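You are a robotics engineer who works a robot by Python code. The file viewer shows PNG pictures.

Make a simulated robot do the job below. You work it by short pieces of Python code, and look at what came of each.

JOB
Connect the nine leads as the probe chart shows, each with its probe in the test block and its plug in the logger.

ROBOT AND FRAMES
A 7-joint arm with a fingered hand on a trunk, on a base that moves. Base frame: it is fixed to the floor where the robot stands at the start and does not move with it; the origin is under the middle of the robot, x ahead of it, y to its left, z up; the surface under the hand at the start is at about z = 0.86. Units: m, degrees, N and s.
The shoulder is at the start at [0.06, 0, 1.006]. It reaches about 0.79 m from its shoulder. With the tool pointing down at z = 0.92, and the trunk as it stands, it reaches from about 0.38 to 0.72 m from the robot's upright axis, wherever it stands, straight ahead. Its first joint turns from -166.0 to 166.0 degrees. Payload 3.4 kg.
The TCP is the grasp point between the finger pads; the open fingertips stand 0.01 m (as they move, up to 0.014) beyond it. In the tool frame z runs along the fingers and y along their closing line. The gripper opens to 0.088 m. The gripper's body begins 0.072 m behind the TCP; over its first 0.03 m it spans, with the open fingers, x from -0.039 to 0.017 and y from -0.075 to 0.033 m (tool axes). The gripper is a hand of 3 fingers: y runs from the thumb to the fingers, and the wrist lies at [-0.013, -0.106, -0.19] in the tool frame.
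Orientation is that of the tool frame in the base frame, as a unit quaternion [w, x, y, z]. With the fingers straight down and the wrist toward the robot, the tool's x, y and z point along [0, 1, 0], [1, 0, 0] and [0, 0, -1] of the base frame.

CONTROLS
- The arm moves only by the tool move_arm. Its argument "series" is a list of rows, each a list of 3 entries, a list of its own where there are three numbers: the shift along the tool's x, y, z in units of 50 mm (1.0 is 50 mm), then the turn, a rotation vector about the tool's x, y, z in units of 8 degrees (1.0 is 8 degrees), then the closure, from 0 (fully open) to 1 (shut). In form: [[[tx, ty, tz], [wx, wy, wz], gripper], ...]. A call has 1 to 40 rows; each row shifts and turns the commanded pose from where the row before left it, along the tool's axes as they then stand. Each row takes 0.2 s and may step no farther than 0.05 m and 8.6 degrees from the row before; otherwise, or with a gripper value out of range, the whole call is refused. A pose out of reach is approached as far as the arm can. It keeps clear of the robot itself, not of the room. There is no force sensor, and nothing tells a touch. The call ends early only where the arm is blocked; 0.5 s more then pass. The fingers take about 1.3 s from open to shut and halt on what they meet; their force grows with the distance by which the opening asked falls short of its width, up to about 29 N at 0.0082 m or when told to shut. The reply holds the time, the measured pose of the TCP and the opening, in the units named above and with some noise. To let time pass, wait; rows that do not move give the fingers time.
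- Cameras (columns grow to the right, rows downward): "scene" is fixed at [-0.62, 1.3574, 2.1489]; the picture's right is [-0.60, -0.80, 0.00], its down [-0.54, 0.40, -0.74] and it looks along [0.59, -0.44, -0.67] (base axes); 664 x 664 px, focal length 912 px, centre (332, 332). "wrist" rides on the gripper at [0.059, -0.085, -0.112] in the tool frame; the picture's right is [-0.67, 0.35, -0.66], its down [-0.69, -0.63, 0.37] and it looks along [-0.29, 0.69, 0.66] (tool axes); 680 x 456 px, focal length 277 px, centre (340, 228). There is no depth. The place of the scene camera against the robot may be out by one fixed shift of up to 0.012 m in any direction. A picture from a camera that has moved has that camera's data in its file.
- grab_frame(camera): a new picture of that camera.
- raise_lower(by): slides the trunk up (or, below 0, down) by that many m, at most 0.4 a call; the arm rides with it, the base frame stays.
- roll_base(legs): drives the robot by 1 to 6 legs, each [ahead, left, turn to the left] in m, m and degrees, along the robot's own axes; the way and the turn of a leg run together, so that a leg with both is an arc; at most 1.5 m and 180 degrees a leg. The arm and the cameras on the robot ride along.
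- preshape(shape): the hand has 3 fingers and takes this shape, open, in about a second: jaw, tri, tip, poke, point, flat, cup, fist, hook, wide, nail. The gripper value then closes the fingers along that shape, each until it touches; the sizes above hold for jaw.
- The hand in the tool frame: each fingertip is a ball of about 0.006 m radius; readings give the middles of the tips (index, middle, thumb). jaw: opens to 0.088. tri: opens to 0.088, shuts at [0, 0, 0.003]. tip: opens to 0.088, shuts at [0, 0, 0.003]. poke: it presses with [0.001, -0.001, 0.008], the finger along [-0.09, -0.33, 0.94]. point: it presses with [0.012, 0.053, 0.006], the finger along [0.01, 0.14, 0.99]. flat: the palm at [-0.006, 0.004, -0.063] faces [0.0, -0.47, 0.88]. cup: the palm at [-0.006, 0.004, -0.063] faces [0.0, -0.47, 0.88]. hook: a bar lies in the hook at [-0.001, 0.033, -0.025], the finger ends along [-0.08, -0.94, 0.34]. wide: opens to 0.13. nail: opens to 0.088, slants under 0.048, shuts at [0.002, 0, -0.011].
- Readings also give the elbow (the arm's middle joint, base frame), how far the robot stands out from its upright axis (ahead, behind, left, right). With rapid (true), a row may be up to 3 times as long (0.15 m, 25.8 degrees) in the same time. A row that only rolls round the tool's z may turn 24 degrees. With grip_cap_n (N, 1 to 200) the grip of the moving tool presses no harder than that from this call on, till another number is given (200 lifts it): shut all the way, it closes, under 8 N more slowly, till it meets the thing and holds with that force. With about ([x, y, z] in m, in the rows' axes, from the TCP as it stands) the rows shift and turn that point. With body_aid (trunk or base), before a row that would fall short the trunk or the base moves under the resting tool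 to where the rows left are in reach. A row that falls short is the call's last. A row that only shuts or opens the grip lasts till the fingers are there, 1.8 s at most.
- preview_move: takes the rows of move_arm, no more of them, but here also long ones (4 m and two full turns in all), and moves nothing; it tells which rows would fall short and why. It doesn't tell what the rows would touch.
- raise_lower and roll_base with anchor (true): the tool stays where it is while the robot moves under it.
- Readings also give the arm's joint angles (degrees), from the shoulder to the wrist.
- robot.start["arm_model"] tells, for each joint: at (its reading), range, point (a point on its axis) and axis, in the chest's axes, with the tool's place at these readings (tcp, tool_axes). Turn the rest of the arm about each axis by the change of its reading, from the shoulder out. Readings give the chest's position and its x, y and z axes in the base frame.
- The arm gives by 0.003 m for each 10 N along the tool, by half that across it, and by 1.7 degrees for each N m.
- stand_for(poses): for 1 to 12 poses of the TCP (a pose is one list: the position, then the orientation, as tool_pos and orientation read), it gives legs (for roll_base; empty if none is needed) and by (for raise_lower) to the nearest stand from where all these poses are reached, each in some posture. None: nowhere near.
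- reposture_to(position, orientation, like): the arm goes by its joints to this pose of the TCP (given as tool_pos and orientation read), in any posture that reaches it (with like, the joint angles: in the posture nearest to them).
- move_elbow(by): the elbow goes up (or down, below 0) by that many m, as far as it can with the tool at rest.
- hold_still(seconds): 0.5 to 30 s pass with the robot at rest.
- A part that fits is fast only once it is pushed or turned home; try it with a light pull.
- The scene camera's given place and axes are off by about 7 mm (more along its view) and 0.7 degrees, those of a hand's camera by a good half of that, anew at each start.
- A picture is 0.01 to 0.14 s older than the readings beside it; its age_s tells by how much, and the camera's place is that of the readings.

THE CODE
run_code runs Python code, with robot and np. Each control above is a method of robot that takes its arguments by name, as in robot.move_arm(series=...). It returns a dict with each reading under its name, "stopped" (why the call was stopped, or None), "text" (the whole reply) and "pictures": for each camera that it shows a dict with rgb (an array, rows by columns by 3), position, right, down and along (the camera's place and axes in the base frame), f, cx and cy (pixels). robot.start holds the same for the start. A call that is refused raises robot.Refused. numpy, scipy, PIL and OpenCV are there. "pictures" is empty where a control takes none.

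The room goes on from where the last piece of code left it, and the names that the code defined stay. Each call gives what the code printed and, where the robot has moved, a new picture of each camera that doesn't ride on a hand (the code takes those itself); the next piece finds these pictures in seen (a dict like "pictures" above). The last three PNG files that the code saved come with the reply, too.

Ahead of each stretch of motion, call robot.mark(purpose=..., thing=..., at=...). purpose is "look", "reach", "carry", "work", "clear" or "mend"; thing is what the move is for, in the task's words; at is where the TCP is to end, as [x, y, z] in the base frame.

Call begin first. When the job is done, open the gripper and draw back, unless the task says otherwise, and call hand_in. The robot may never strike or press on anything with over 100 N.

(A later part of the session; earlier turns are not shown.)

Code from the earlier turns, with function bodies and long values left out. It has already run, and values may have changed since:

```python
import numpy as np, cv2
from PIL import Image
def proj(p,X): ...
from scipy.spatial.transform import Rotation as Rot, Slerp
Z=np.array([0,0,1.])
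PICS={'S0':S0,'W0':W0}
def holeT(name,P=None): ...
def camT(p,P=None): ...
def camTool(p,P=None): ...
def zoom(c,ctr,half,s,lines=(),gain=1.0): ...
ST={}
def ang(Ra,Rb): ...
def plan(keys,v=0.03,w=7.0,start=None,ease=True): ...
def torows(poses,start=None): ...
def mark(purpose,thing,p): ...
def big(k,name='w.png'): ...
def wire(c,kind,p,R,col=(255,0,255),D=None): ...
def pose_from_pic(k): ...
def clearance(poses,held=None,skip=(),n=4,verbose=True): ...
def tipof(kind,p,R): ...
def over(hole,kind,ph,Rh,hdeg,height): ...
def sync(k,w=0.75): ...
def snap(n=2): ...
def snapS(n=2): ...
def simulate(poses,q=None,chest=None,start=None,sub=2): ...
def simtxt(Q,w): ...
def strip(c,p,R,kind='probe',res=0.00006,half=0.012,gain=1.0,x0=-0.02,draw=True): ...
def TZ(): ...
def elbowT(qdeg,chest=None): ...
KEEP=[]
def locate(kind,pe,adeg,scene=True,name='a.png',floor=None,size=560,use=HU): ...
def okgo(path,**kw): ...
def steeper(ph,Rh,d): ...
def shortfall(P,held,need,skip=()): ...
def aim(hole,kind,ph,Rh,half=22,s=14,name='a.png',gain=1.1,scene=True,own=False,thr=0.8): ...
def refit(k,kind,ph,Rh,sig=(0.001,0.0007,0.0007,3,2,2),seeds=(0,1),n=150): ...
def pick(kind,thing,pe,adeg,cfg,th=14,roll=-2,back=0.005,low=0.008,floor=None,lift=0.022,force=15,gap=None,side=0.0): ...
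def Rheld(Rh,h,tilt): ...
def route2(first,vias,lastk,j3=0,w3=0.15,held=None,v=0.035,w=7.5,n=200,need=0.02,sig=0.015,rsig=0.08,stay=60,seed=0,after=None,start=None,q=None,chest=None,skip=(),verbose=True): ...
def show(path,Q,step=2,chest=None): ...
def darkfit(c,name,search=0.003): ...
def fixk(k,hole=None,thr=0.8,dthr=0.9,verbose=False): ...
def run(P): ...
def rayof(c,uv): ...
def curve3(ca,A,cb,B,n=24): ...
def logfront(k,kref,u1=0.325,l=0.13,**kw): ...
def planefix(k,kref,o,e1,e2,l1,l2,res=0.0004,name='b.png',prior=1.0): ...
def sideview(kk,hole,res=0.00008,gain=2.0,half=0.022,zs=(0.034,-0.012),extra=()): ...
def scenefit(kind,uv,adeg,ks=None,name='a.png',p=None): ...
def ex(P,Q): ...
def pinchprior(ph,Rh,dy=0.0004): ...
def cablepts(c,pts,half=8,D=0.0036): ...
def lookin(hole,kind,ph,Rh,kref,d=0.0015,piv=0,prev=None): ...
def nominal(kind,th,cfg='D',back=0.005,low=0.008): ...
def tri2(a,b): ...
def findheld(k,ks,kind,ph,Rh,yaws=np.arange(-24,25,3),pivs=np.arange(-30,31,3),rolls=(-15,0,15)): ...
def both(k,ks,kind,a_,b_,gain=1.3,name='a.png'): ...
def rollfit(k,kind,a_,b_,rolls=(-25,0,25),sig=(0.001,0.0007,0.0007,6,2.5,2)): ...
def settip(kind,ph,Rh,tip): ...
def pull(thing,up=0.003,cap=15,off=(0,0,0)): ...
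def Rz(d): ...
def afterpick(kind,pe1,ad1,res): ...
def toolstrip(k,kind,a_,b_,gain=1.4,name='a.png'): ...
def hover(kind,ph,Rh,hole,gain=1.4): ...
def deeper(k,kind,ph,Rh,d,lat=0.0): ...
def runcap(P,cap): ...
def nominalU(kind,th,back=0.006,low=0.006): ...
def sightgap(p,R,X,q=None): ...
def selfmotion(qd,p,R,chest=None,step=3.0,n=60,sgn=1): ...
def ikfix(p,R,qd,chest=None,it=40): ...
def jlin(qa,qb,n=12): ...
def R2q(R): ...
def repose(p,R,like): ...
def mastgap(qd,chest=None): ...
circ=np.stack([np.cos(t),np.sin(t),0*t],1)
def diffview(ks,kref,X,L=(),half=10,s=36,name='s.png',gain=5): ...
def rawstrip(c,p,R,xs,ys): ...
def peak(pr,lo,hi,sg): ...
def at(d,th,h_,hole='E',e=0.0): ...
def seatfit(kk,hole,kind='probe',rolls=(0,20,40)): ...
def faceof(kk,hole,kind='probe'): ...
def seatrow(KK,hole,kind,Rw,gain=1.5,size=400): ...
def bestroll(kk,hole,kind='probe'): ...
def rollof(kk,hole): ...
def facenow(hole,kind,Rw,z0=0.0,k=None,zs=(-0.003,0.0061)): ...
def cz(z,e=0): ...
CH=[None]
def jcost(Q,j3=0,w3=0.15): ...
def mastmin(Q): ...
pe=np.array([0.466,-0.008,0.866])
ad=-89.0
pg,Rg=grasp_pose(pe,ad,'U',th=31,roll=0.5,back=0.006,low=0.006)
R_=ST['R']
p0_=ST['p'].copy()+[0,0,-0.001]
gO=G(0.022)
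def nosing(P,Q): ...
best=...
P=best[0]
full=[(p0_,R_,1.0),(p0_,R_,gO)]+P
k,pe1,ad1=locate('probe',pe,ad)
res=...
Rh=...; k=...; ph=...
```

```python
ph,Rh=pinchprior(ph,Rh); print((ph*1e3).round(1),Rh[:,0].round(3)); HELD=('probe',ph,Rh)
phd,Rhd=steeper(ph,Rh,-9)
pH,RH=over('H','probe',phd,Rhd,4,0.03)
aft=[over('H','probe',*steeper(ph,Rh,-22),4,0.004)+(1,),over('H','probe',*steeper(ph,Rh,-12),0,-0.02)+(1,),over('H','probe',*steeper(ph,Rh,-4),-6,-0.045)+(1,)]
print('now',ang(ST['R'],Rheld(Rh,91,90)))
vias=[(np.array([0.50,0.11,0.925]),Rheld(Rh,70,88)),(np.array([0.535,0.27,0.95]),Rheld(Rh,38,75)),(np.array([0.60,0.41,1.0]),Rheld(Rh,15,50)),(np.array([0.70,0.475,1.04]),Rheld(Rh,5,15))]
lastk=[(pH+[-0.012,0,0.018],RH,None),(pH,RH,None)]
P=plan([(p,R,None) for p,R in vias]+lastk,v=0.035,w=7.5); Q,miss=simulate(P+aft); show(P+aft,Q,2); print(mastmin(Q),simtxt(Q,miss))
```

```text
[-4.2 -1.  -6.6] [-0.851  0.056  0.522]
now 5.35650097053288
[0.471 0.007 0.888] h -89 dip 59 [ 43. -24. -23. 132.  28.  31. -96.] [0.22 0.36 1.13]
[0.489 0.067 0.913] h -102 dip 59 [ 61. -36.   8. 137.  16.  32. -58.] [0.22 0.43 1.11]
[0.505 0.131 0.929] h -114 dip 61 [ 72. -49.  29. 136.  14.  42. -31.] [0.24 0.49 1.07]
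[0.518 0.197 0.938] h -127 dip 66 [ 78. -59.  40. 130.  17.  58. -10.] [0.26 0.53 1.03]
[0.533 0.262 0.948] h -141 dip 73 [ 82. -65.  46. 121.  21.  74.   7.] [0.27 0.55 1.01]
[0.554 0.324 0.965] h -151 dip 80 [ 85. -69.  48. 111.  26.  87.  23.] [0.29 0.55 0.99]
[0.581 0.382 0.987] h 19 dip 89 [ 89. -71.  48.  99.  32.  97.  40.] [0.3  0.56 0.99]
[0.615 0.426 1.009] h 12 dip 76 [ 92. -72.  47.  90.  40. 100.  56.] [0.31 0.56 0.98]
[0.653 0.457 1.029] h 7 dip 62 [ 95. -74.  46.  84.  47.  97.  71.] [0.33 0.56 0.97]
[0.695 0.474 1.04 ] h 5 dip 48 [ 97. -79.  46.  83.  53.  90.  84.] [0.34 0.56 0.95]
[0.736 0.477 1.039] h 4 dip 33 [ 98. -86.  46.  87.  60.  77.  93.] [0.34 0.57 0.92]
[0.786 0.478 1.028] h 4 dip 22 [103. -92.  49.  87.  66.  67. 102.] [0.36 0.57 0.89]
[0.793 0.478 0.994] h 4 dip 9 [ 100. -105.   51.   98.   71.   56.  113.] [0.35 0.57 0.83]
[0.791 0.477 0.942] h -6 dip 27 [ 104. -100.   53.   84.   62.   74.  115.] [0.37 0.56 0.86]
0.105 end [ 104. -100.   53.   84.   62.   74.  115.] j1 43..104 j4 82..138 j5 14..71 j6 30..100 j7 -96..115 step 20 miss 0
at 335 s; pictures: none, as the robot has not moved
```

```python
best=None
for sd,vv in enumerate([[(70,85),(55,62),(40,38),(18,14)],[(80,80),(70,55),(50,30),(22,10)]]):
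    vias=[(np.array(p_),Rheld(Rh,h_,t_)) for p_,(h_,t_) in zip([[0.52,0.10,0.93],[0.575,0.25,0.97],[0.635,0.39,1.01],[0.715,0.468,1.04]],vv)]
    P=plan([(p,R,None) for p,R in vias]+lastk,v=0.035,w=7.5); Q,miss=simulate(P+aft); print(mastmin(Q),simtxt(Q,miss))
    P,Q,c=route2([],vias,lastk,j3=80,held=HELD,n=300,seed=sd,after=aft,stay=50,rsig=0.1,skip=['black arc']); print(mastmin(Q))
    if best is None or c<best[2]: best=(P,Q,c)
show(best[0]+aft,best[1],2)
```

```text
0.104 end [100. -93.  61.  84.  52.  69. 118.] j1 42..100 j4 84..134 j5 12..61 j6 29..72 j7 -96..118 step 21 miss 0
route 24 rows cost 41.3 short 0.0 nudges [[5.0, -2.0, 14.0], [8.0, -41.0, 24.0], [19.0, -43.0, 16.0], [20.0, 16.0, 12.0]] [27. 13.  8.  3.]
end [ 93. -69.  85.  84.  14.  57. 139.] j1 41..93 j4 81..128 j5 -0..30 j6 34..71 j7 -98..144 step 14 miss 0 elbow [0.33 0.56 0.98]
0.138
0.081 end [ 99. -91.  63.  84.  49.  67. 120.] j1 42..99 j4 84..132 j5 17..57 j6 33..67 j7 -97..120 step 17 miss 0
route 25 rows cost 39.7 short 0.0 nudges [[-8.0, -5.0, 16.0], [13.0, -5.0, 26.0], [14.0, -27.0, 24.0], [9.0, -6.0, 19.0]] [23. 13. 16. 11.]
end [ 93. -67.  87.  84.  10.  56. 141.] j1 40..93 j4 84..128 j5 5..31 j6 34..74 j7 -101..147 step 14 miss 0 elbow [0.33 0.56 0.98]
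0.126
[0.481 0.027 0.906] h -83 dip 70 [ 41. -20. -25. 123.  29.  47. -92.] [0.23 0.35 1.13]
[0.506 0.081 0.939] h -81 dip 83 [ 41. -20. -18. 117.  27.  61. -73.] [0.23 0.35 1.13]
[0.534 0.138 0.963] h 171 dip 86 [ 41. -22.  -7. 113.  23.  66. -52.] [0.23 0.36 1.13]
[0.564 0.197 0.981] h 135 dip 80 [ 42. -22.   6. 109.  18.  69. -25.] [0.23 0.37 1.13]
[0.594 0.256 1.   ] h 121 dip 75 [ 43. -21.  18. 103.  14.  72.   1.] [0.24 0.37 1.13]
[0.622 0.315 1.019] h 100 dip 71 [ 45. -20.  30.  97.  12.  74.  27.] [0.25 0.37 1.13]
[0.653 0.369 1.036] h 77 dip 66 [ 48. -19.  42.  92.   8.  73.  52.] [0.26 0.38 1.13]
[0.679 0.413 1.048] h 56 dip 58 [ 52. -20.  52.  90.   6.  68.  73.] [0.26 0.39 1.13]
[0.704 0.446 1.056] h 40 dip 48 [ 59. -24.  62.  90.   5.  62.  91.] [0.26 0.41 1.12]
[0.731 0.466 1.059] h 28 dip 38 [ 67. -32.  70.  91.   6.  54. 106.] [0.26 0.45 1.11]
[0.751 0.474 1.053] h 14 dip 29 [ 75. -45.  74.  91.   7.  49. 120.] [0.27 0.5  1.07]
[0.785 0.478 1.028] h 4 dip 22 [ 86. -58.  80.  87.   8.  47. 133.] [0.3  0.54 1.02]
[0.793 0.478 0.994] h 4 dip 9 [ 84. -71.  79.  98.  11.  34. 147.] [0.29 0.57 0.97]
[0.791 0.477 0.942] h -6 dip 27 [ 93. -67.  87.  84.  10.  56. 141.] [0.33 0.56 0.98]
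at 335 s; pictures: none, as the robot has not moved
```

```python
def bends(P,held,T0,L=0.11,anchor=None,Lf=None):
    """per row: the angle of the bend at the tail, and its side (0 beyond the fingers, 90 index side, -90 thumb side)"""
    kind,a_,b_=held; T=np.array([T0[0],T0[1],TZ()]); out=[]; ax=b_[:,0]; y=np.array([0,1.,0]); y=y-ax*(ax@y); y/=np.linalg.norm(y); w_=np.cross(y,ax); w_*=np.sign(w_[2])
    for p,R,g in P:
        X=p+R@(a_-ax*0.04); d=(T-X)[:2]; n_=np.linalg.norm(d)
        if n_>L: T[:2]=X[:2]+d*L/n_
        d=R.T@(T-X); d/=np.linalg.norm(d); out.append((np.degrees(np.arccos(-d@ax)),np.degrees(np.arctan2(d@y,d@w_))))
    return np.array(out)
def bendcost(P,held,T0,want=90):
    B=bends(P,held,T0); return (np.clip(B[:,0]-40,0,60)/60*np.clip(np.abs((B[:,1]-want+180)%360-180)-20,0,None)/70).sum()
T0=(0.478,0.14)
viasE=[(np.array([0.50,0.11,0.925]),Rheld(Rh,70,88)),(np.array([0.535,0.27,0.95]),Rheld(Rh,38,75)),(np.array([0.60,0.41,1.0]),Rheld(Rh,15,50)),(np.array([0.70,0.475,1.04]),Rheld(Rh,5,15))]
PE=plan([(p,R,None) for p,R in viasE]+lastk,v=0.035,w=7.5)
for P_ in (PE,best[0]): print(bends(P_,HELD,T0)[::2].round().astype(int).tolist(),round(bendcost(P_,HELD,T0),1))
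def route3(first,vias,lastk,extra,j3=0,w3=0.15,held=None,v=0.035,w=7.5,n=200,need=0.02,sig=0.015,rsig=0.08,stay=20,seed=0,after=None,start=None,q=None,chest=None,skip=(),verbose=True,rstay=1.0):
    rs=np.random.RandomState(seed); s0=start or (ST['p'],ST['R'],ST['g']); m=len(vias); sc=np.tile([sig]*3+[rsig]*3,(m,1)); CH[0]=chest
    def build(x): return plan(first+[(p+a[:3],Rot.from_rotvec(a[3:]).as_matrix()@R,None) for a,(p,R) in zip(x,vias)]+lastk,v=v,w=w,start=s0)
    def cost(x):
        P=build(x); Q,miss=simulate(P+(after or []),sub=1,q=q,start=s0,chest=chest)
        pts=np.array([s0[0]]+[a[0] for a in P]); L=np.linalg.norm(np.diff(pts,axis=0),axis=1).sum(); bend=np.linalg.norm(np.diff(pts,2,axis=0),axis=1).sum()
        return 0.5*len(P)+10*L+40*bend+jcost(Q,j3,w3)+1500*shortfall(P,held,need,skip)+max(0,miss-0.002)*500+rstay*np.linalg.norm(x[:,3:],axis=1).sum()+stay*np.linalg.norm(x[:,:3],axis=1).sum()+extra(P,Q)
    x=np.zeros((m,6)); c=cost(x); s=1.0
    for i in range(n):
        y=x+sc*s*rs.randn(m,6)*(rs.rand(m,6)<0.3); cy=cost(y)
        if cy<c: x,c=y,cy; s=min(1.5,s*1.15)
        else: s=max(0.25,s*0.99)
    P=build(x); Q,miss=simulate(P+(after or []),q=q,start=s0,chest=chest); CH[0]=None
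    if verbose: print('route',len(P),'rows cost',round(c,1),'extra',round(extra(P,Q),1),'short',round(shortfall(P,held,need,skip)*1e3,1),'nudges',(x[:,:3]*1e3).round().tolist(),np.degrees(np.linalg.norm(x[:,3:],axis=1)).round()); print(simtxt(Q,miss),'elbow',elbowT(Q[-1],chest).round(2),'mast',mastmin(Q))
    return P,Q,c
cands=[]
for sd,vias in enumerate([viasE,[(np.array(p_),Rheld(Rh,h_,t_)) for p_,(h_,t_) in zip([[0.52,0.10,0.93],[0.575,0.25,0.97],[0.635,0.39,1.01],[0.715,0.468,1.04]],[(70,85),(55,62),(40,38),(18,14)])]]):
    cands.append(route3([],vias,lastk,lambda P,Q: 1.5*bendcost(P,HELD,T0)+nosing(P,Q),j3=80,held=HELD,n=450,seed=sd,after=aft,rsig=0.12,skip=['black arc']))
    print(bends(cands[-1][0],HELD,T0)[::2].round().astype(int).tolist())
best=min(cands,key=lambda t:t[2]); show(best[0]+aft,best[1],2)
```

```text
[[23, 21], [67, -22], [120, -21], [147, 1], [145, 26], [141, 34], [142, 39], [149, 45], [157, 60], [162, 100], [155, 141], [143, 159]] 12.6
[[29, 26], [76, -4], [116, -20], [142, -34], [157, -22], [163, 11], [163, 44], [162, 67], [160, 91], [156, 112], [152, 128], [148, 140], [143, 148]] 14.3
route 28 rows cost 46.4 extra 6.7 short 0.0 nudges [[-46.0, 4.0, 11.0], [-21.0, -22.0, 7.0], [24.0, -5.0, 11.0], [-5.0, -10.0, 3.0]] [37. 34. 27. 16.]
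end [ 93. -67.  86.  84.  12.  56. 140.] j1 42..93 j4 81..129 j5 -10..27 j6 34..97 j7 -97..146 step 16 miss 0 elbow [0.33 0.56 0.98] mast 0.128
[[24, 35], [41, 22], [65, 21], [97, 31], [124, 46], [138, 66], [134, 70], [131, 70], [132, 71], [136, 76], [141, 82], [148, 100], [150, 128], [144, 153]]
route 26 rows cost 46.5 extra 8.9 short 0.0 nudges [[-66.0, -3.0, -25.0], [10.0, 32.0, 7.0], [18.0, -12.0, -5.0], [12.0, 19.0, -12.0]] [30. 32. 20. 10.]
end [ 93. -68.  86.  84.  12.  56. 140.] j1 42..93 j4 83..129 j5 1..28 j6 34..83 j7 -98..146 step 14 miss 0 elbow [0.33 0.56 0.98] mast 0.132
[[25, 36], [44, 23], [76, 21], [126, 29], [153, 38], [156, 55], [151, 62], [151, 62], [152, 69], [152, 84], [152, 107], [150, 130], [144, 149]]
[ 0.465 -0.002  0.885] h -93 dip 60 [ 42. -20. -25. 129.  27.  35. -97.] [0.23 0.35 1.13]
[0.458 0.022 0.901] h -123 dip 61 [ 53. -20.  -6. 123.   7.  45. -68.] [0.24 0.36 1.13]
[0.455 0.056 0.917] h -151 dip 58 [ 57. -19.   5. 117.  -4.  60. -46.] [0.26 0.37 1.14]
[0.454 0.103 0.932] h -172 dip 53 [ 59. -19.  14. 113.  -9.  74. -27.] [0.26 0.37 1.14]
[0.466 0.159 0.944] h 171 dip 51 [ 59. -20.  22. 111.  -9.  84.  -6.] [0.26 0.37 1.13]
[0.495 0.215 0.951] h 154 dip 52 [ 59. -19.  31. 107.  -5.  92.  16.] [0.27 0.38 1.13]
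[0.529 0.274 0.964] h 139 dip 56 [ 59. -19.  40. 102.  -1.  96.  38.] [0.27 0.38 1.13]
[0.565 0.331 0.982] h 117 dip 61 [ 60. -19.  48.  97.   4.  97.  60.] [0.27 0.39 1.13]
[0.603 0.381 1.001] h 88 dip 63 [ 63. -20.  57.  90.   8.  94.  80.] [0.27 0.4  1.13]
[0.64  0.423 1.02 ] h 58 dip 60 [ 67. -23.  66.  85.   9.  89.  96.] [0.28 0.41 1.12]
[0.671 0.453 1.038] h 34 dip 53 [ 73. -30.  72.  82.  10.  83. 108.] [0.28 0.44 1.11]
[0.706 0.468 1.043] h 17 dip 44 [ 76. -39.  74.  83.  10.  72. 116.] [0.28 0.48 1.09]
[0.738 0.475 1.042] h 8 dip 32 [ 78. -49.  74.  88.   9.  58. 124.] [0.27 0.51 1.06]
[0.786 0.478 1.028] h 4 dip 22 [ 86. -58.  79.  87.   9.  48. 132.] [0.3  0.54 1.02]
[0.793 0.478 0.994] h 4 dip 9 [ 85. -72.  79.  98.  13.  34. 146.] [0.29 0.57 0.97]
[0.791 0.477 0.942] h -6 dip 27 [ 93. -67.  86.  84.  12.  56. 140.] [0.33 0.56 0.98]
at 335 s; pictures: none, as the robot has not moved
```

```python
P=cands[0][0]; clearance(P,HELD,n=5); print([(p+R@tipof('probe',ph,Rh)).round(3).tolist() for p,R,g in P[-8:]])
mark('carry','green probe',pH); okgo(P)
k,ks,ph2,Rh2=hover('probe',phd,Rhd,'H')
```

```text
clear: black arc 13mm mpip@27, table 23mm body@0, in E 27mm pin@27, yellow arc 29mm idip@27, block 31mm pin@27
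[[0.637, 0.467, 0.994], [0.66, 0.476, 0.995], [0.684, 0.48, 0.992], [0.706, 0.481, 0.989], [0.729, 0.481, 0.986], [0.755, 0.481, 0.983], [0.787, 0.48, 0.971], [0.793, 0.48, 0.96]]
rows 28 err mm [0.8 0.2 1. ] deg [ 0.15  0.44 -0.24] t 341.5 stopped None tcpT [0.7923 0.4778 1.0178] gap 0.0077 q [87.7, -59.0, 80.2, 87.0, 10.0, 46.9, 131.8] baseT [0.222 0.319] 0.3 chest z 0.878
rings ['A', 'D', 'G', '7', '8', '9']
  in hand [-4.6 -0.7 -7. ] [-0.91   0.041  0.412] tip [-56.    1.6  16.3] 63
  in hand [-4.9 -1.2 -9.4] [-0.95   0.071  0.304] tip [-58.6   2.8   7.8] 46
  in hand [-4.5 -1.1 -7.2] [-0.91   0.028  0.414] tip [-55.9   0.4  16.2] 40
  in hand [-3.6 -1.2 -6.9] [-0.851  0.11   0.514] tip [-51.6   5.1  22.1] 39
W146 S113 pic-cmd [0.9 0.5 0.4] axis [ 0.024  0.032 -0.999] theta 24.4 tip - hole [ 3.2  2.3 30.7]
at 341 s; pictures: scene, w.png, a.png, s.png
```

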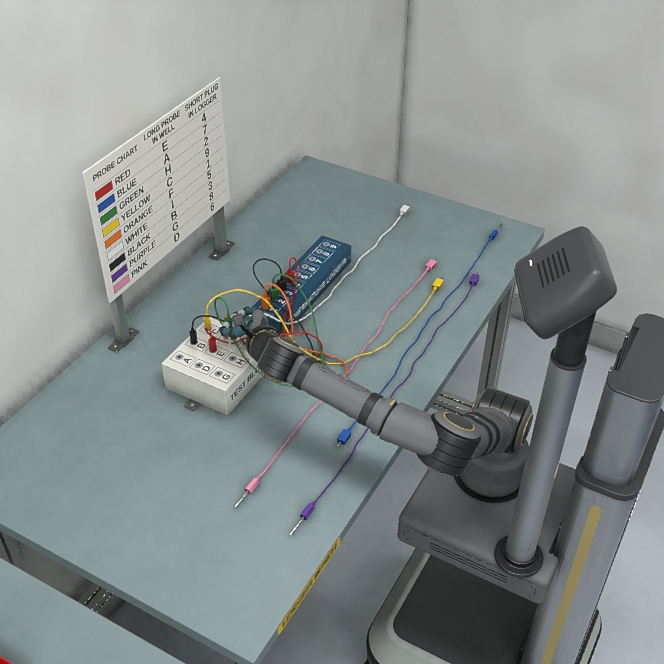

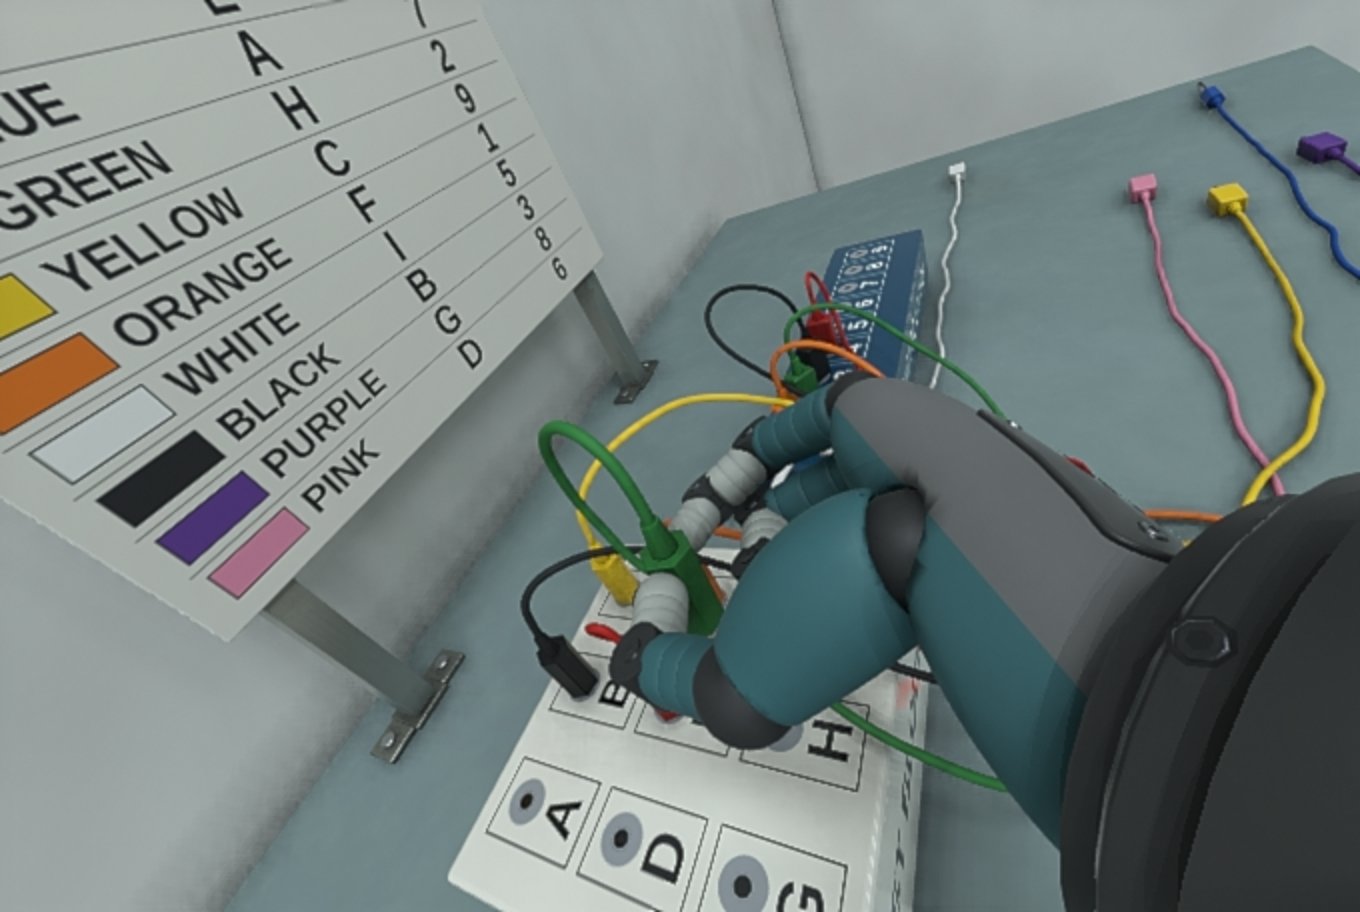

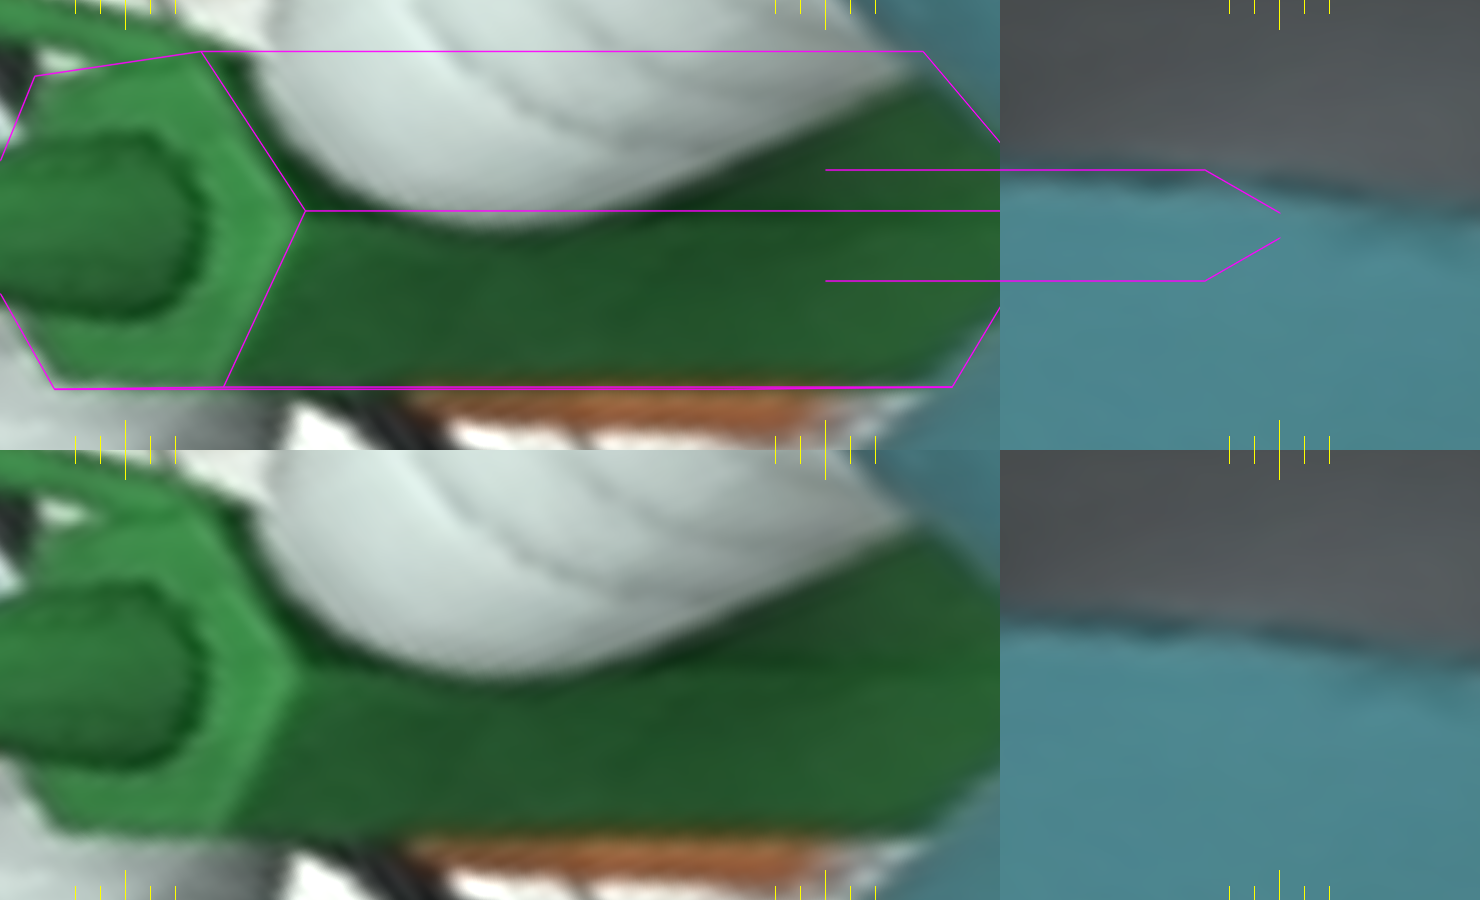

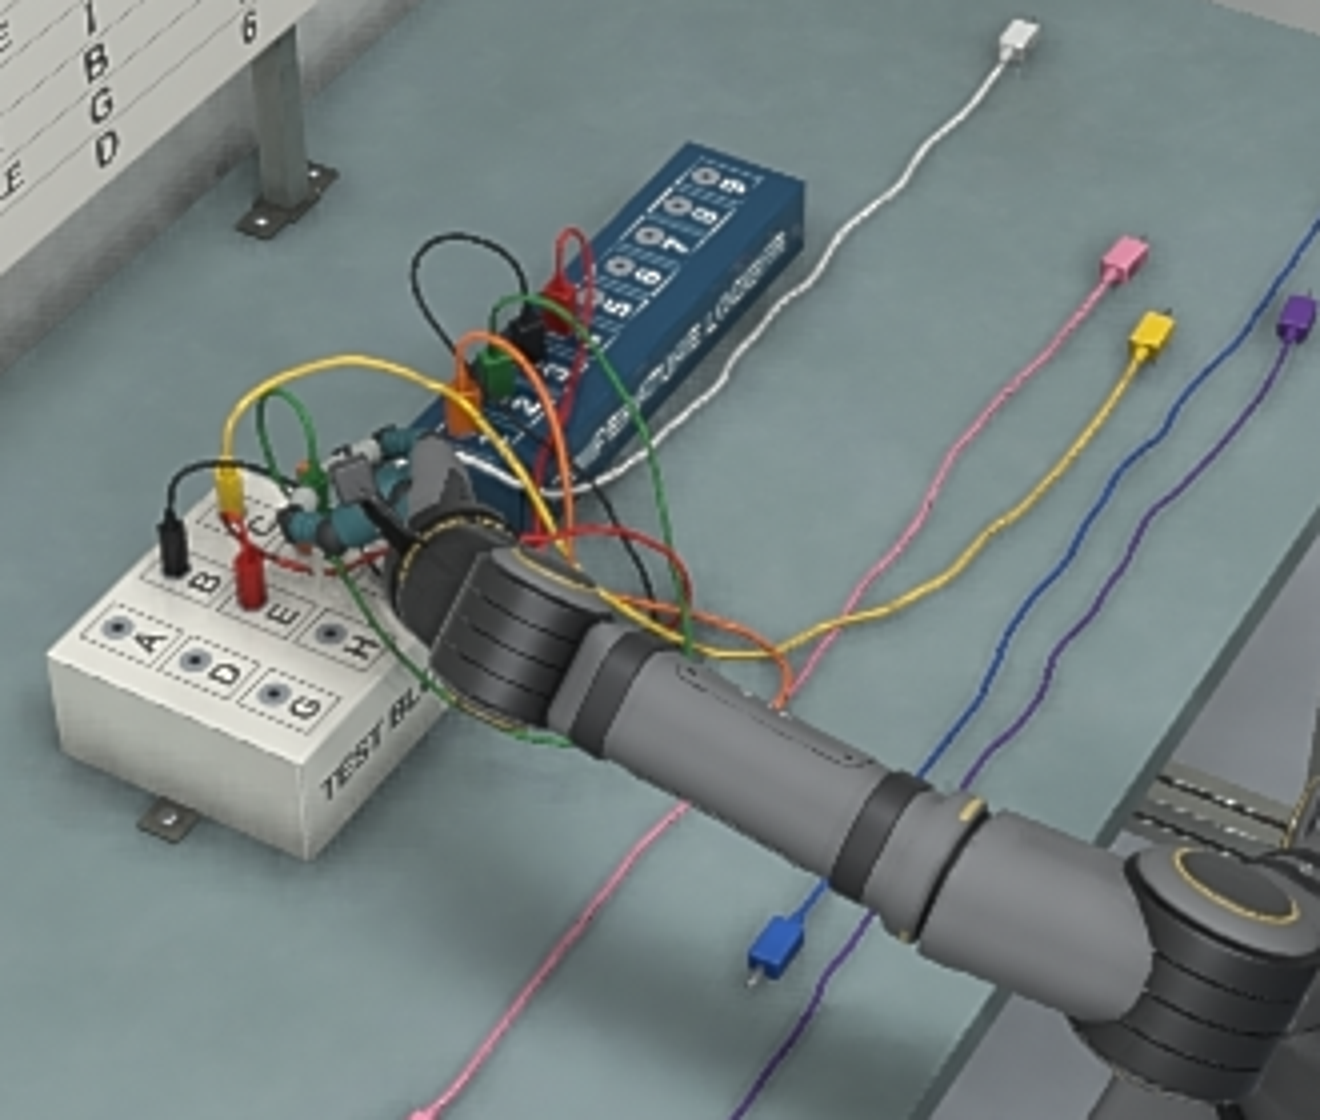

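```python
H=holeT('H'); ks=snapS(12); cwT=camT(PICS[k]); csT=camT(PICS[ks]); pt,Rt=pose_from_pic(k)
W1=np.array([(650,515),(625,480),(590,443),(555,428),(543,445),(565,490),(605,535),(640,565),(740,637),(835,705),(890,740),(950,768),(1000,785)])/2
S1=np.array([(312,460),(308,425),(293,398),(275,392),(262,412),(264,445),(280,485),(305,520),(335,562),(352,600),(385,648),(440,695),(500,728),(560,742)])/4+[150,200]
C3=curve3(cwT,W1,csT,S1,n=30); print(C3.round(3).tolist())
print(cablepts(cwT,[(850,716),(890,740),(950,768),(985,781)]).round(3))
p_,R_=pt+Rt@ph2,Rt@Rh2; print('pin',(p_+R_[:,0]*0.014).round(3),tipof('probe',p_,R_).round(3))
Image.fromarray(np.hstack([zoom(csT,proj(csT,H+Z*0.04),26,14,w_,1.1) for w_ in (wire(csT,'probe',p_,R_)+[(proj(csT,H+0.0026*circ),(0,255,255))],())])).save('s.png')
```

```text
[[0.761, 0.509, 1.074], [0.791, 0.471, 1.044], [0.759, 0.512, 1.089], [0.787, 0.476, 1.062], [0.768, 0.501, 1.088], [0.837, 0.431, 1.026], [0.81, 0.465, 1.062], [0.889, 0.379, 0.959], [0.817, 0.468, 1.054], [0.909, 0.359, 0.921], [0.826, 0.462, 1.033], [0.909, 0.358, 0.907], [0.827, 0.46, 1.019], [0.825, 0.459, 1.007], [0.822, 0.458, 0.996], [0.816, 0.46, 0.989], [0.807, 0.463, 0.985], [0.798, 0.466, 0.982], [0.789, 0.469, 0.977], [0.784, 0.469, 0.968], [0.782, 0.466, 0.955], [0.78, 0.463, 0.941], [0.776, 0.462, 0.93], [0.769, 0.464, 0.924], [0.759, 0.467, 0.921], [0.748, 0.471, 0.92], [0.738, 0.473, 0.917], [0.728, 0.474, 0.915], [0.719, 0.474, 0.912]]
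code172:8: RuntimeWarning: divide by zero encountered in divide
  out.append(c['position']+d_*D/(w_*s_))
[[   inf   -inf   -inf]
 [ 0.746  0.475  0.93 ]
 [ 0.789  0.27   0.368]
 [ 0.783  0.142 -0.041]]
pin [0.785 0.48  1.003] [0.786 0.481 0.96 ]
at 341 s; pictures: s.png
```

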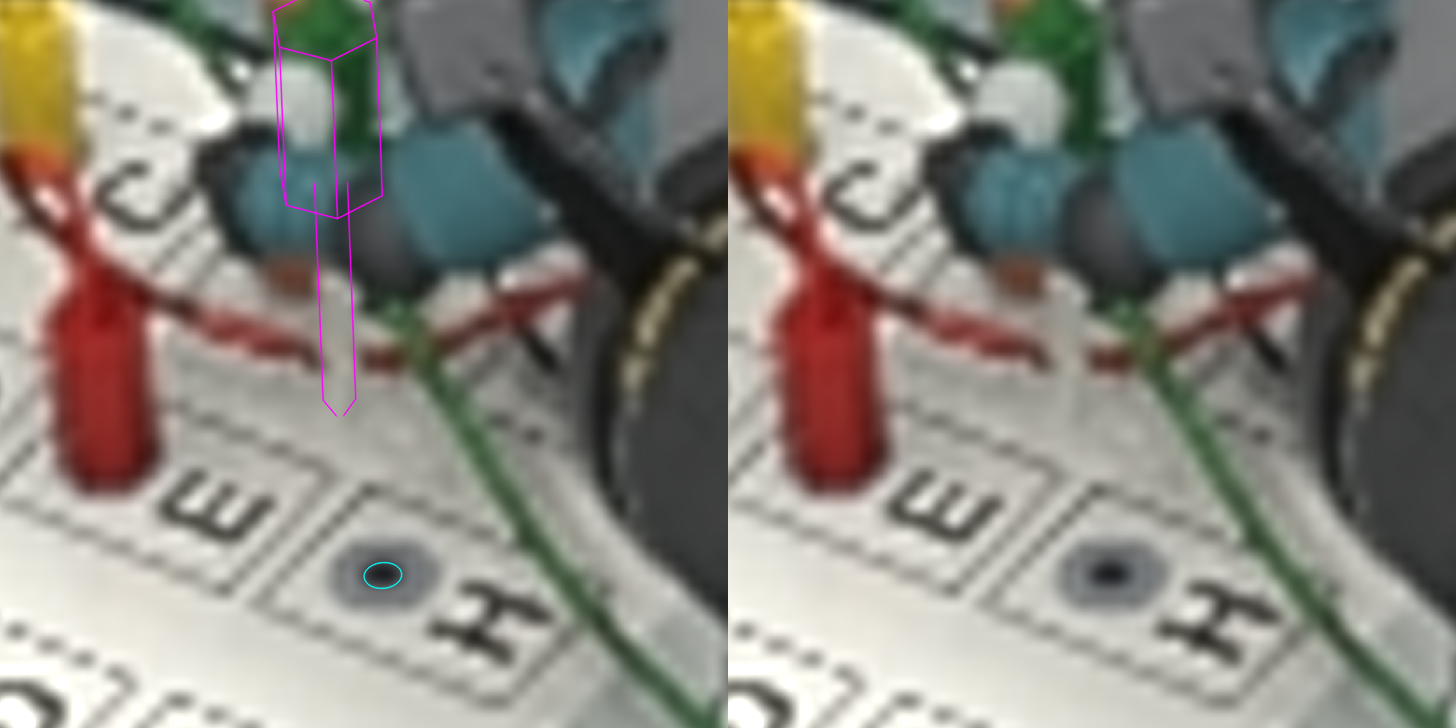

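```python
ph,Rh=ph2,Rh2; sync(k)
p1,R1=over('H','probe',ph,Rh,6,0.0035); path=plan([(p1+Z*0.008,R1,None),(p1,R1,None)],v=0.010,w=2)
print(sightgap(p1,R1,H)); clearance(path,('probe',ph,Rh),n=6,skip=[b[0] for b in KEEP])
mark('carry','green probe',p1); okgo(path,fuse=0)
k=aim('H','probe',ph,Rh); ks=snapS(12); pt,Rt=pose_from_pic(k); csT=camT(PICS[ks]); p_,R_=pt+Rt@ph,Rt@Rh; tipw=tipof('probe',p_,R_)
diffview(ks,'S95',tipw,wire(csT,'probe',p_,R_)+[(proj(csT,H+0.0026*circ),(0,255,255))],gain=1.5,name='strip.png'); big(k,'b.png')
```

```text
(18, 'tmcp')
clear: block 4mm pin@4, tail I 25mm idip@4, in E 34mm pin@0, in I 35mm idip@4, tail E 36mm body@4, tail F 50mm idip@4
rows 5 err mm [-1.8  0.5 -1.5] deg [-0.06 -0.12  0.04] t 342.8 stopped None tcpT [0.7887 0.478  0.9888] gap 0.0077 q [85.0, -60.1, 81.5, 93.2, 10.2, 41.3, 130.4] baseT [0.222 0.319] 0.3 chest z 0.878
W147 rings ['A', 'D', 'G', '8', '9'] pic-cmd [-1.2  0.4 -0.4] meas-cmd [-1.8  0.5 -1.5] tip - hole [-1.1  0.4  3.1]
at 343 s; pictures: scene, a.png, strip.png, b.png
```

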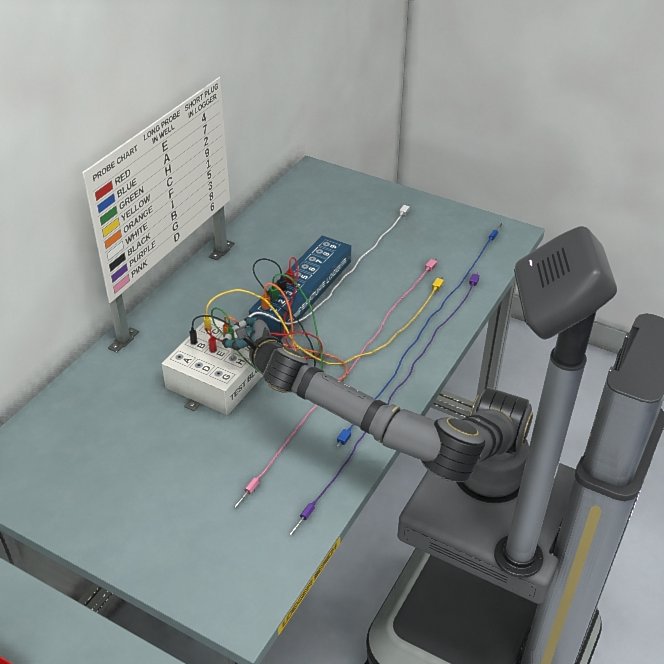

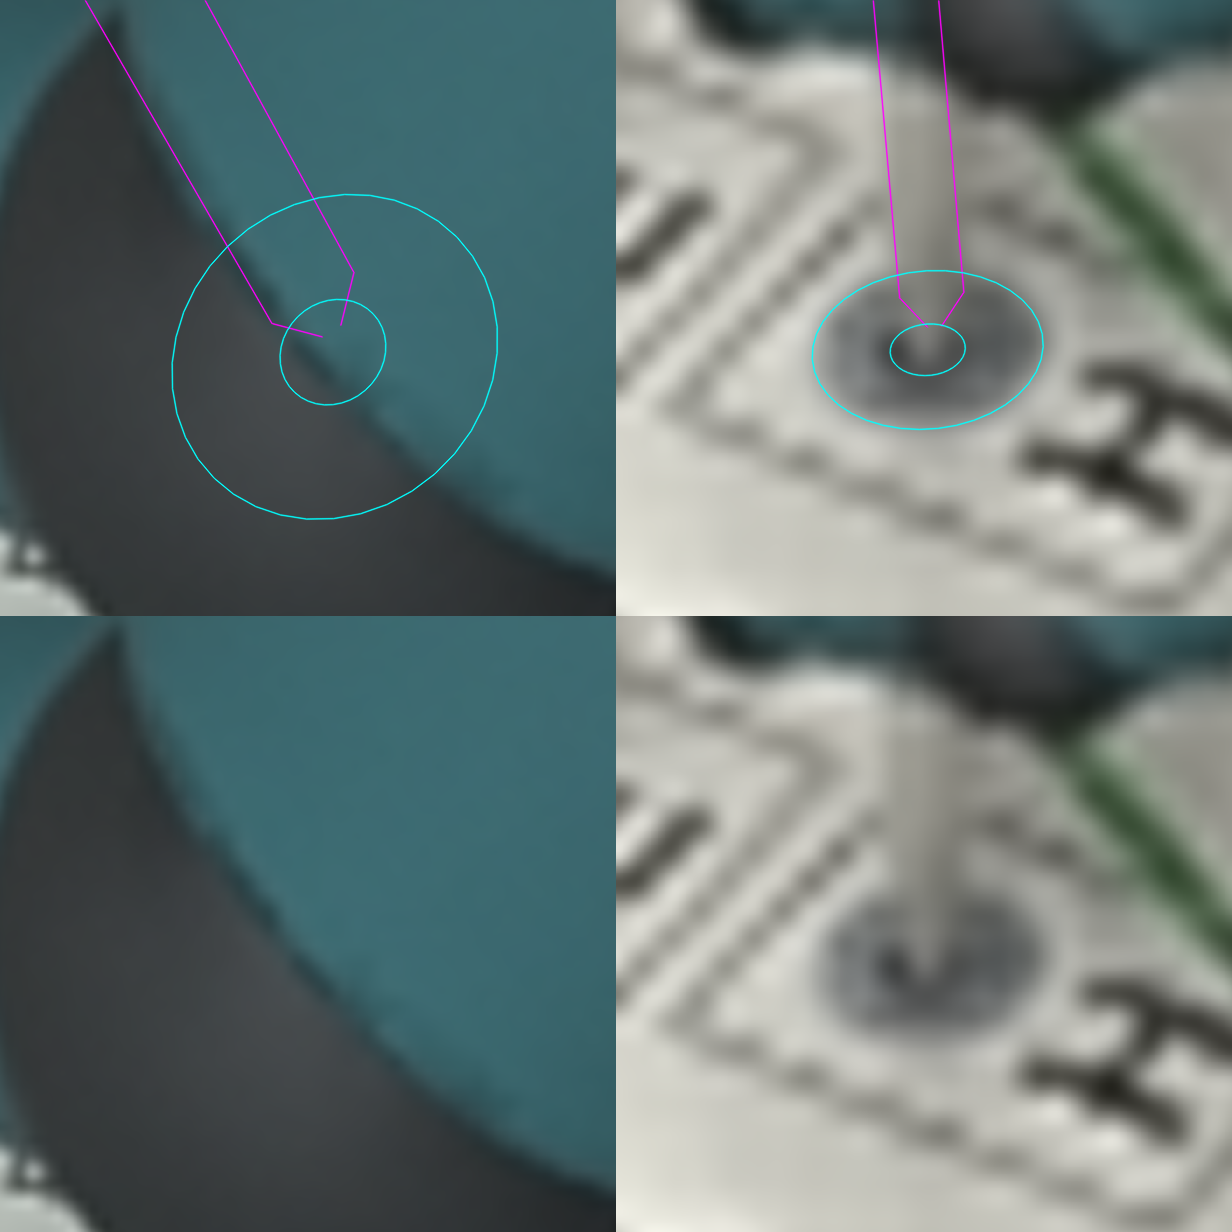

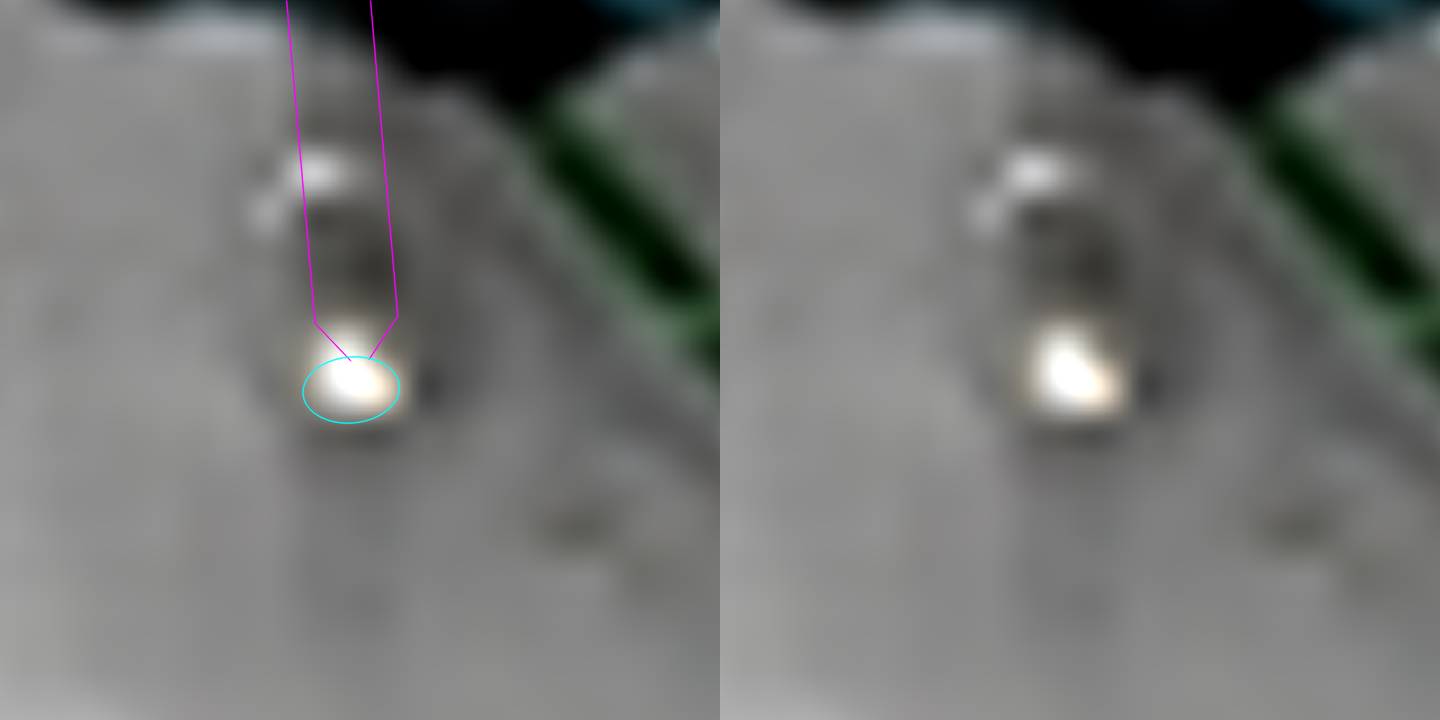

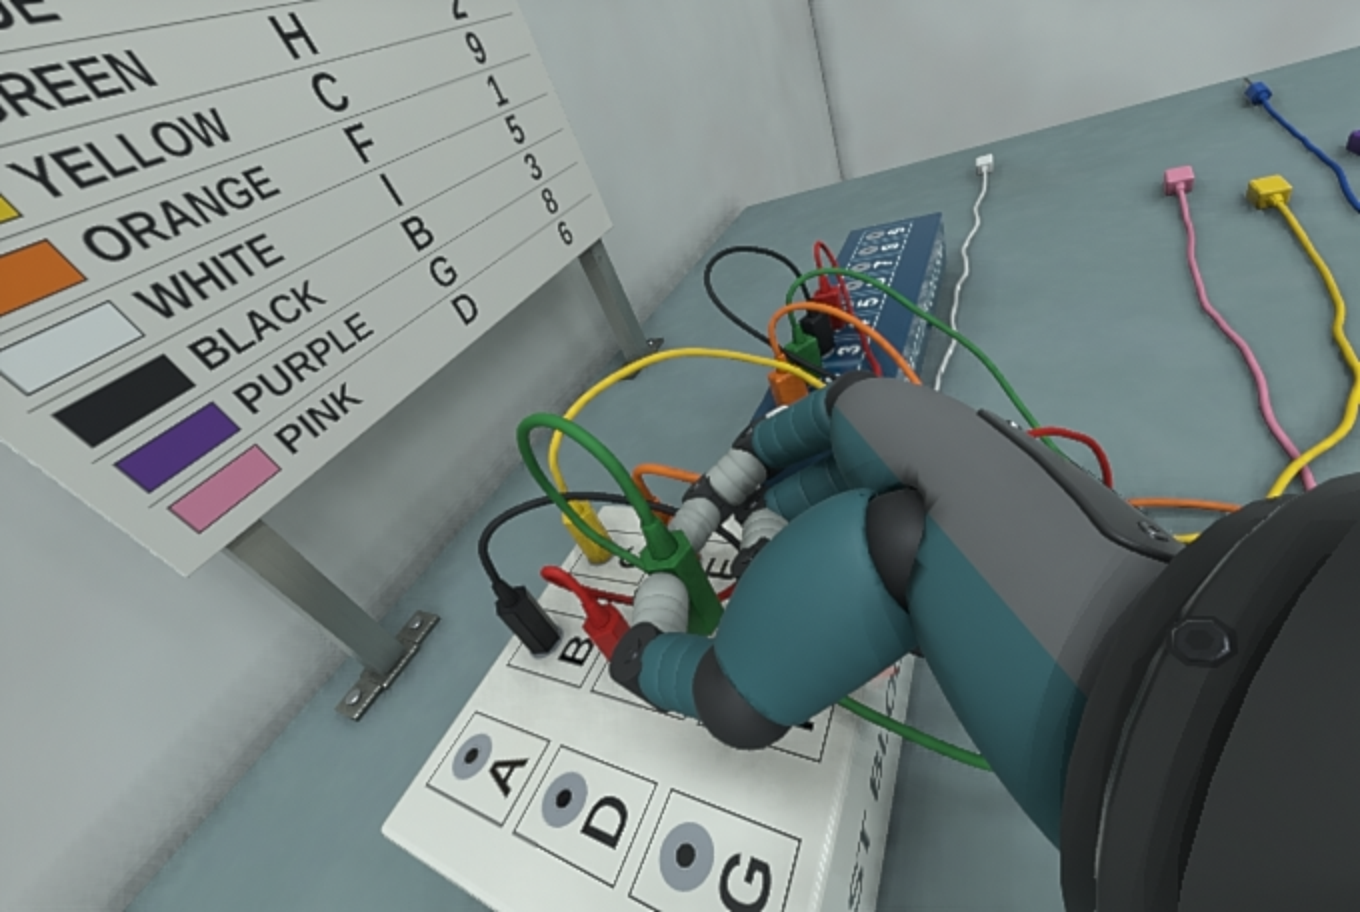

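```python
k2=snap(10); a_,b_=refit(k2,'probe',ph,Rh,sig=(0.0006,0.0006,0.0006,3,2,2),seeds=(0,1,2,3))
print('tip-hole',((pt+Rt@tipof('probe',a_,b_)-H)*1e3).round(1))
c=camTool(PICS[k2]); xs_=np.arange(-0.02,0.026,0.00003); ys_=np.arange(-0.009,0.009,0.00003)
im=strip(c,ph,Rh,'probe',res=0.00003,half=0.009,gain=2.0,x0=-0.021)[:,:1500]; im2=strip(c,ph,Rh,'probe',res=0.00003,half=0.009,gain=2.0,x0=-0.021,draw=False)[:,:1500]
Image.fromarray(np.vstack([im,im2])).save('a.png')
uv=proj(csT,tipw); print(uv,proj(csT,H)); u0,v0=int(uv[0]),int(uv[1])
a=PICS[ks]['f32'].mean(2); b=PICS['S95']['f32'].mean(2)
print(np.arange(u0-5,u0+6)+0.5); 
for v in range(v0-4,v0+6): print(v+0.5,a[v,u0-5:u0+6].round().astype(int),(0.85*b[v,u0-5:u0+6]).round().astype(int))
```

```text
in hand [-4.5 -0.8 -7.3] [-0.91   0.05   0.412] tip [-55.9   2.   16. ] 68
  in hand [-4.5 -0.9 -7.3] [-0.911  0.05   0.41 ] tip [-56.    1.9  15.8] 67
  in hand [-4.6 -0.8 -7.2] [-0.911  0.049  0.41 ] tip [-56.   2.  16.] 68
  in hand [-4.7 -0.7 -7. ] [-0.912  0.048  0.408] tip [-56.2   2.   16. ] 67
tip-hole [-1.4 -0.   3.1]
[232.90934684 357.66844974] [232.66573847 358.50046979]
[227.5 228.5 229.5 230.5 231.5 232.5 233.5 234.5 235.5 236.5 237.5]
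353.5 [142 176 167 128 136 130 115 106  93 123 131] [155 195 192 127 195 197 170 148 146 187 188]
354.5 [176 172 108 161 139 123 112 132 120 103  87] [194 191 129 192 201 197 196 194 181 156 140]
355.5 [175 116 167 171 138 118 105 124 132 144 131] [192 132 194 202 197 189 192 191 197 196 192]
356.5 [126 178 166 117 106 113  96  86 100 138 148] [137 193 191 140 133 133 134 131 153 192 196]
357.5 [183 180 116 109 100 116  92  86  86 111 154] [193 192 134 129 104  78  98 123 128 151 196]
358.5 [191 165 119 103  61 101  73  78  83 106 157] [198 170 126 128  64  32  54 117 126 140 197]
359.5 [184 165 124 115  84  74  80  97 100 140 163] [194 174 128 130 111  98 112 130 132 168 196]
360.5 [181 180 152 116 101  98  98 107 137 167 170] [196 195 163 130 131 130 131 135 168 198 204]
361.5 [179 177 180 174 156 142 146 165 173 134 151] [191 196 199 191 187 177 184 197 201 159 187]
362.5 [145 126 161 176 166 163 159 167 152  77  70] [154 140 177 193 195 196 195 195 176  92  86]
at 343 s; pictures: a.png
```

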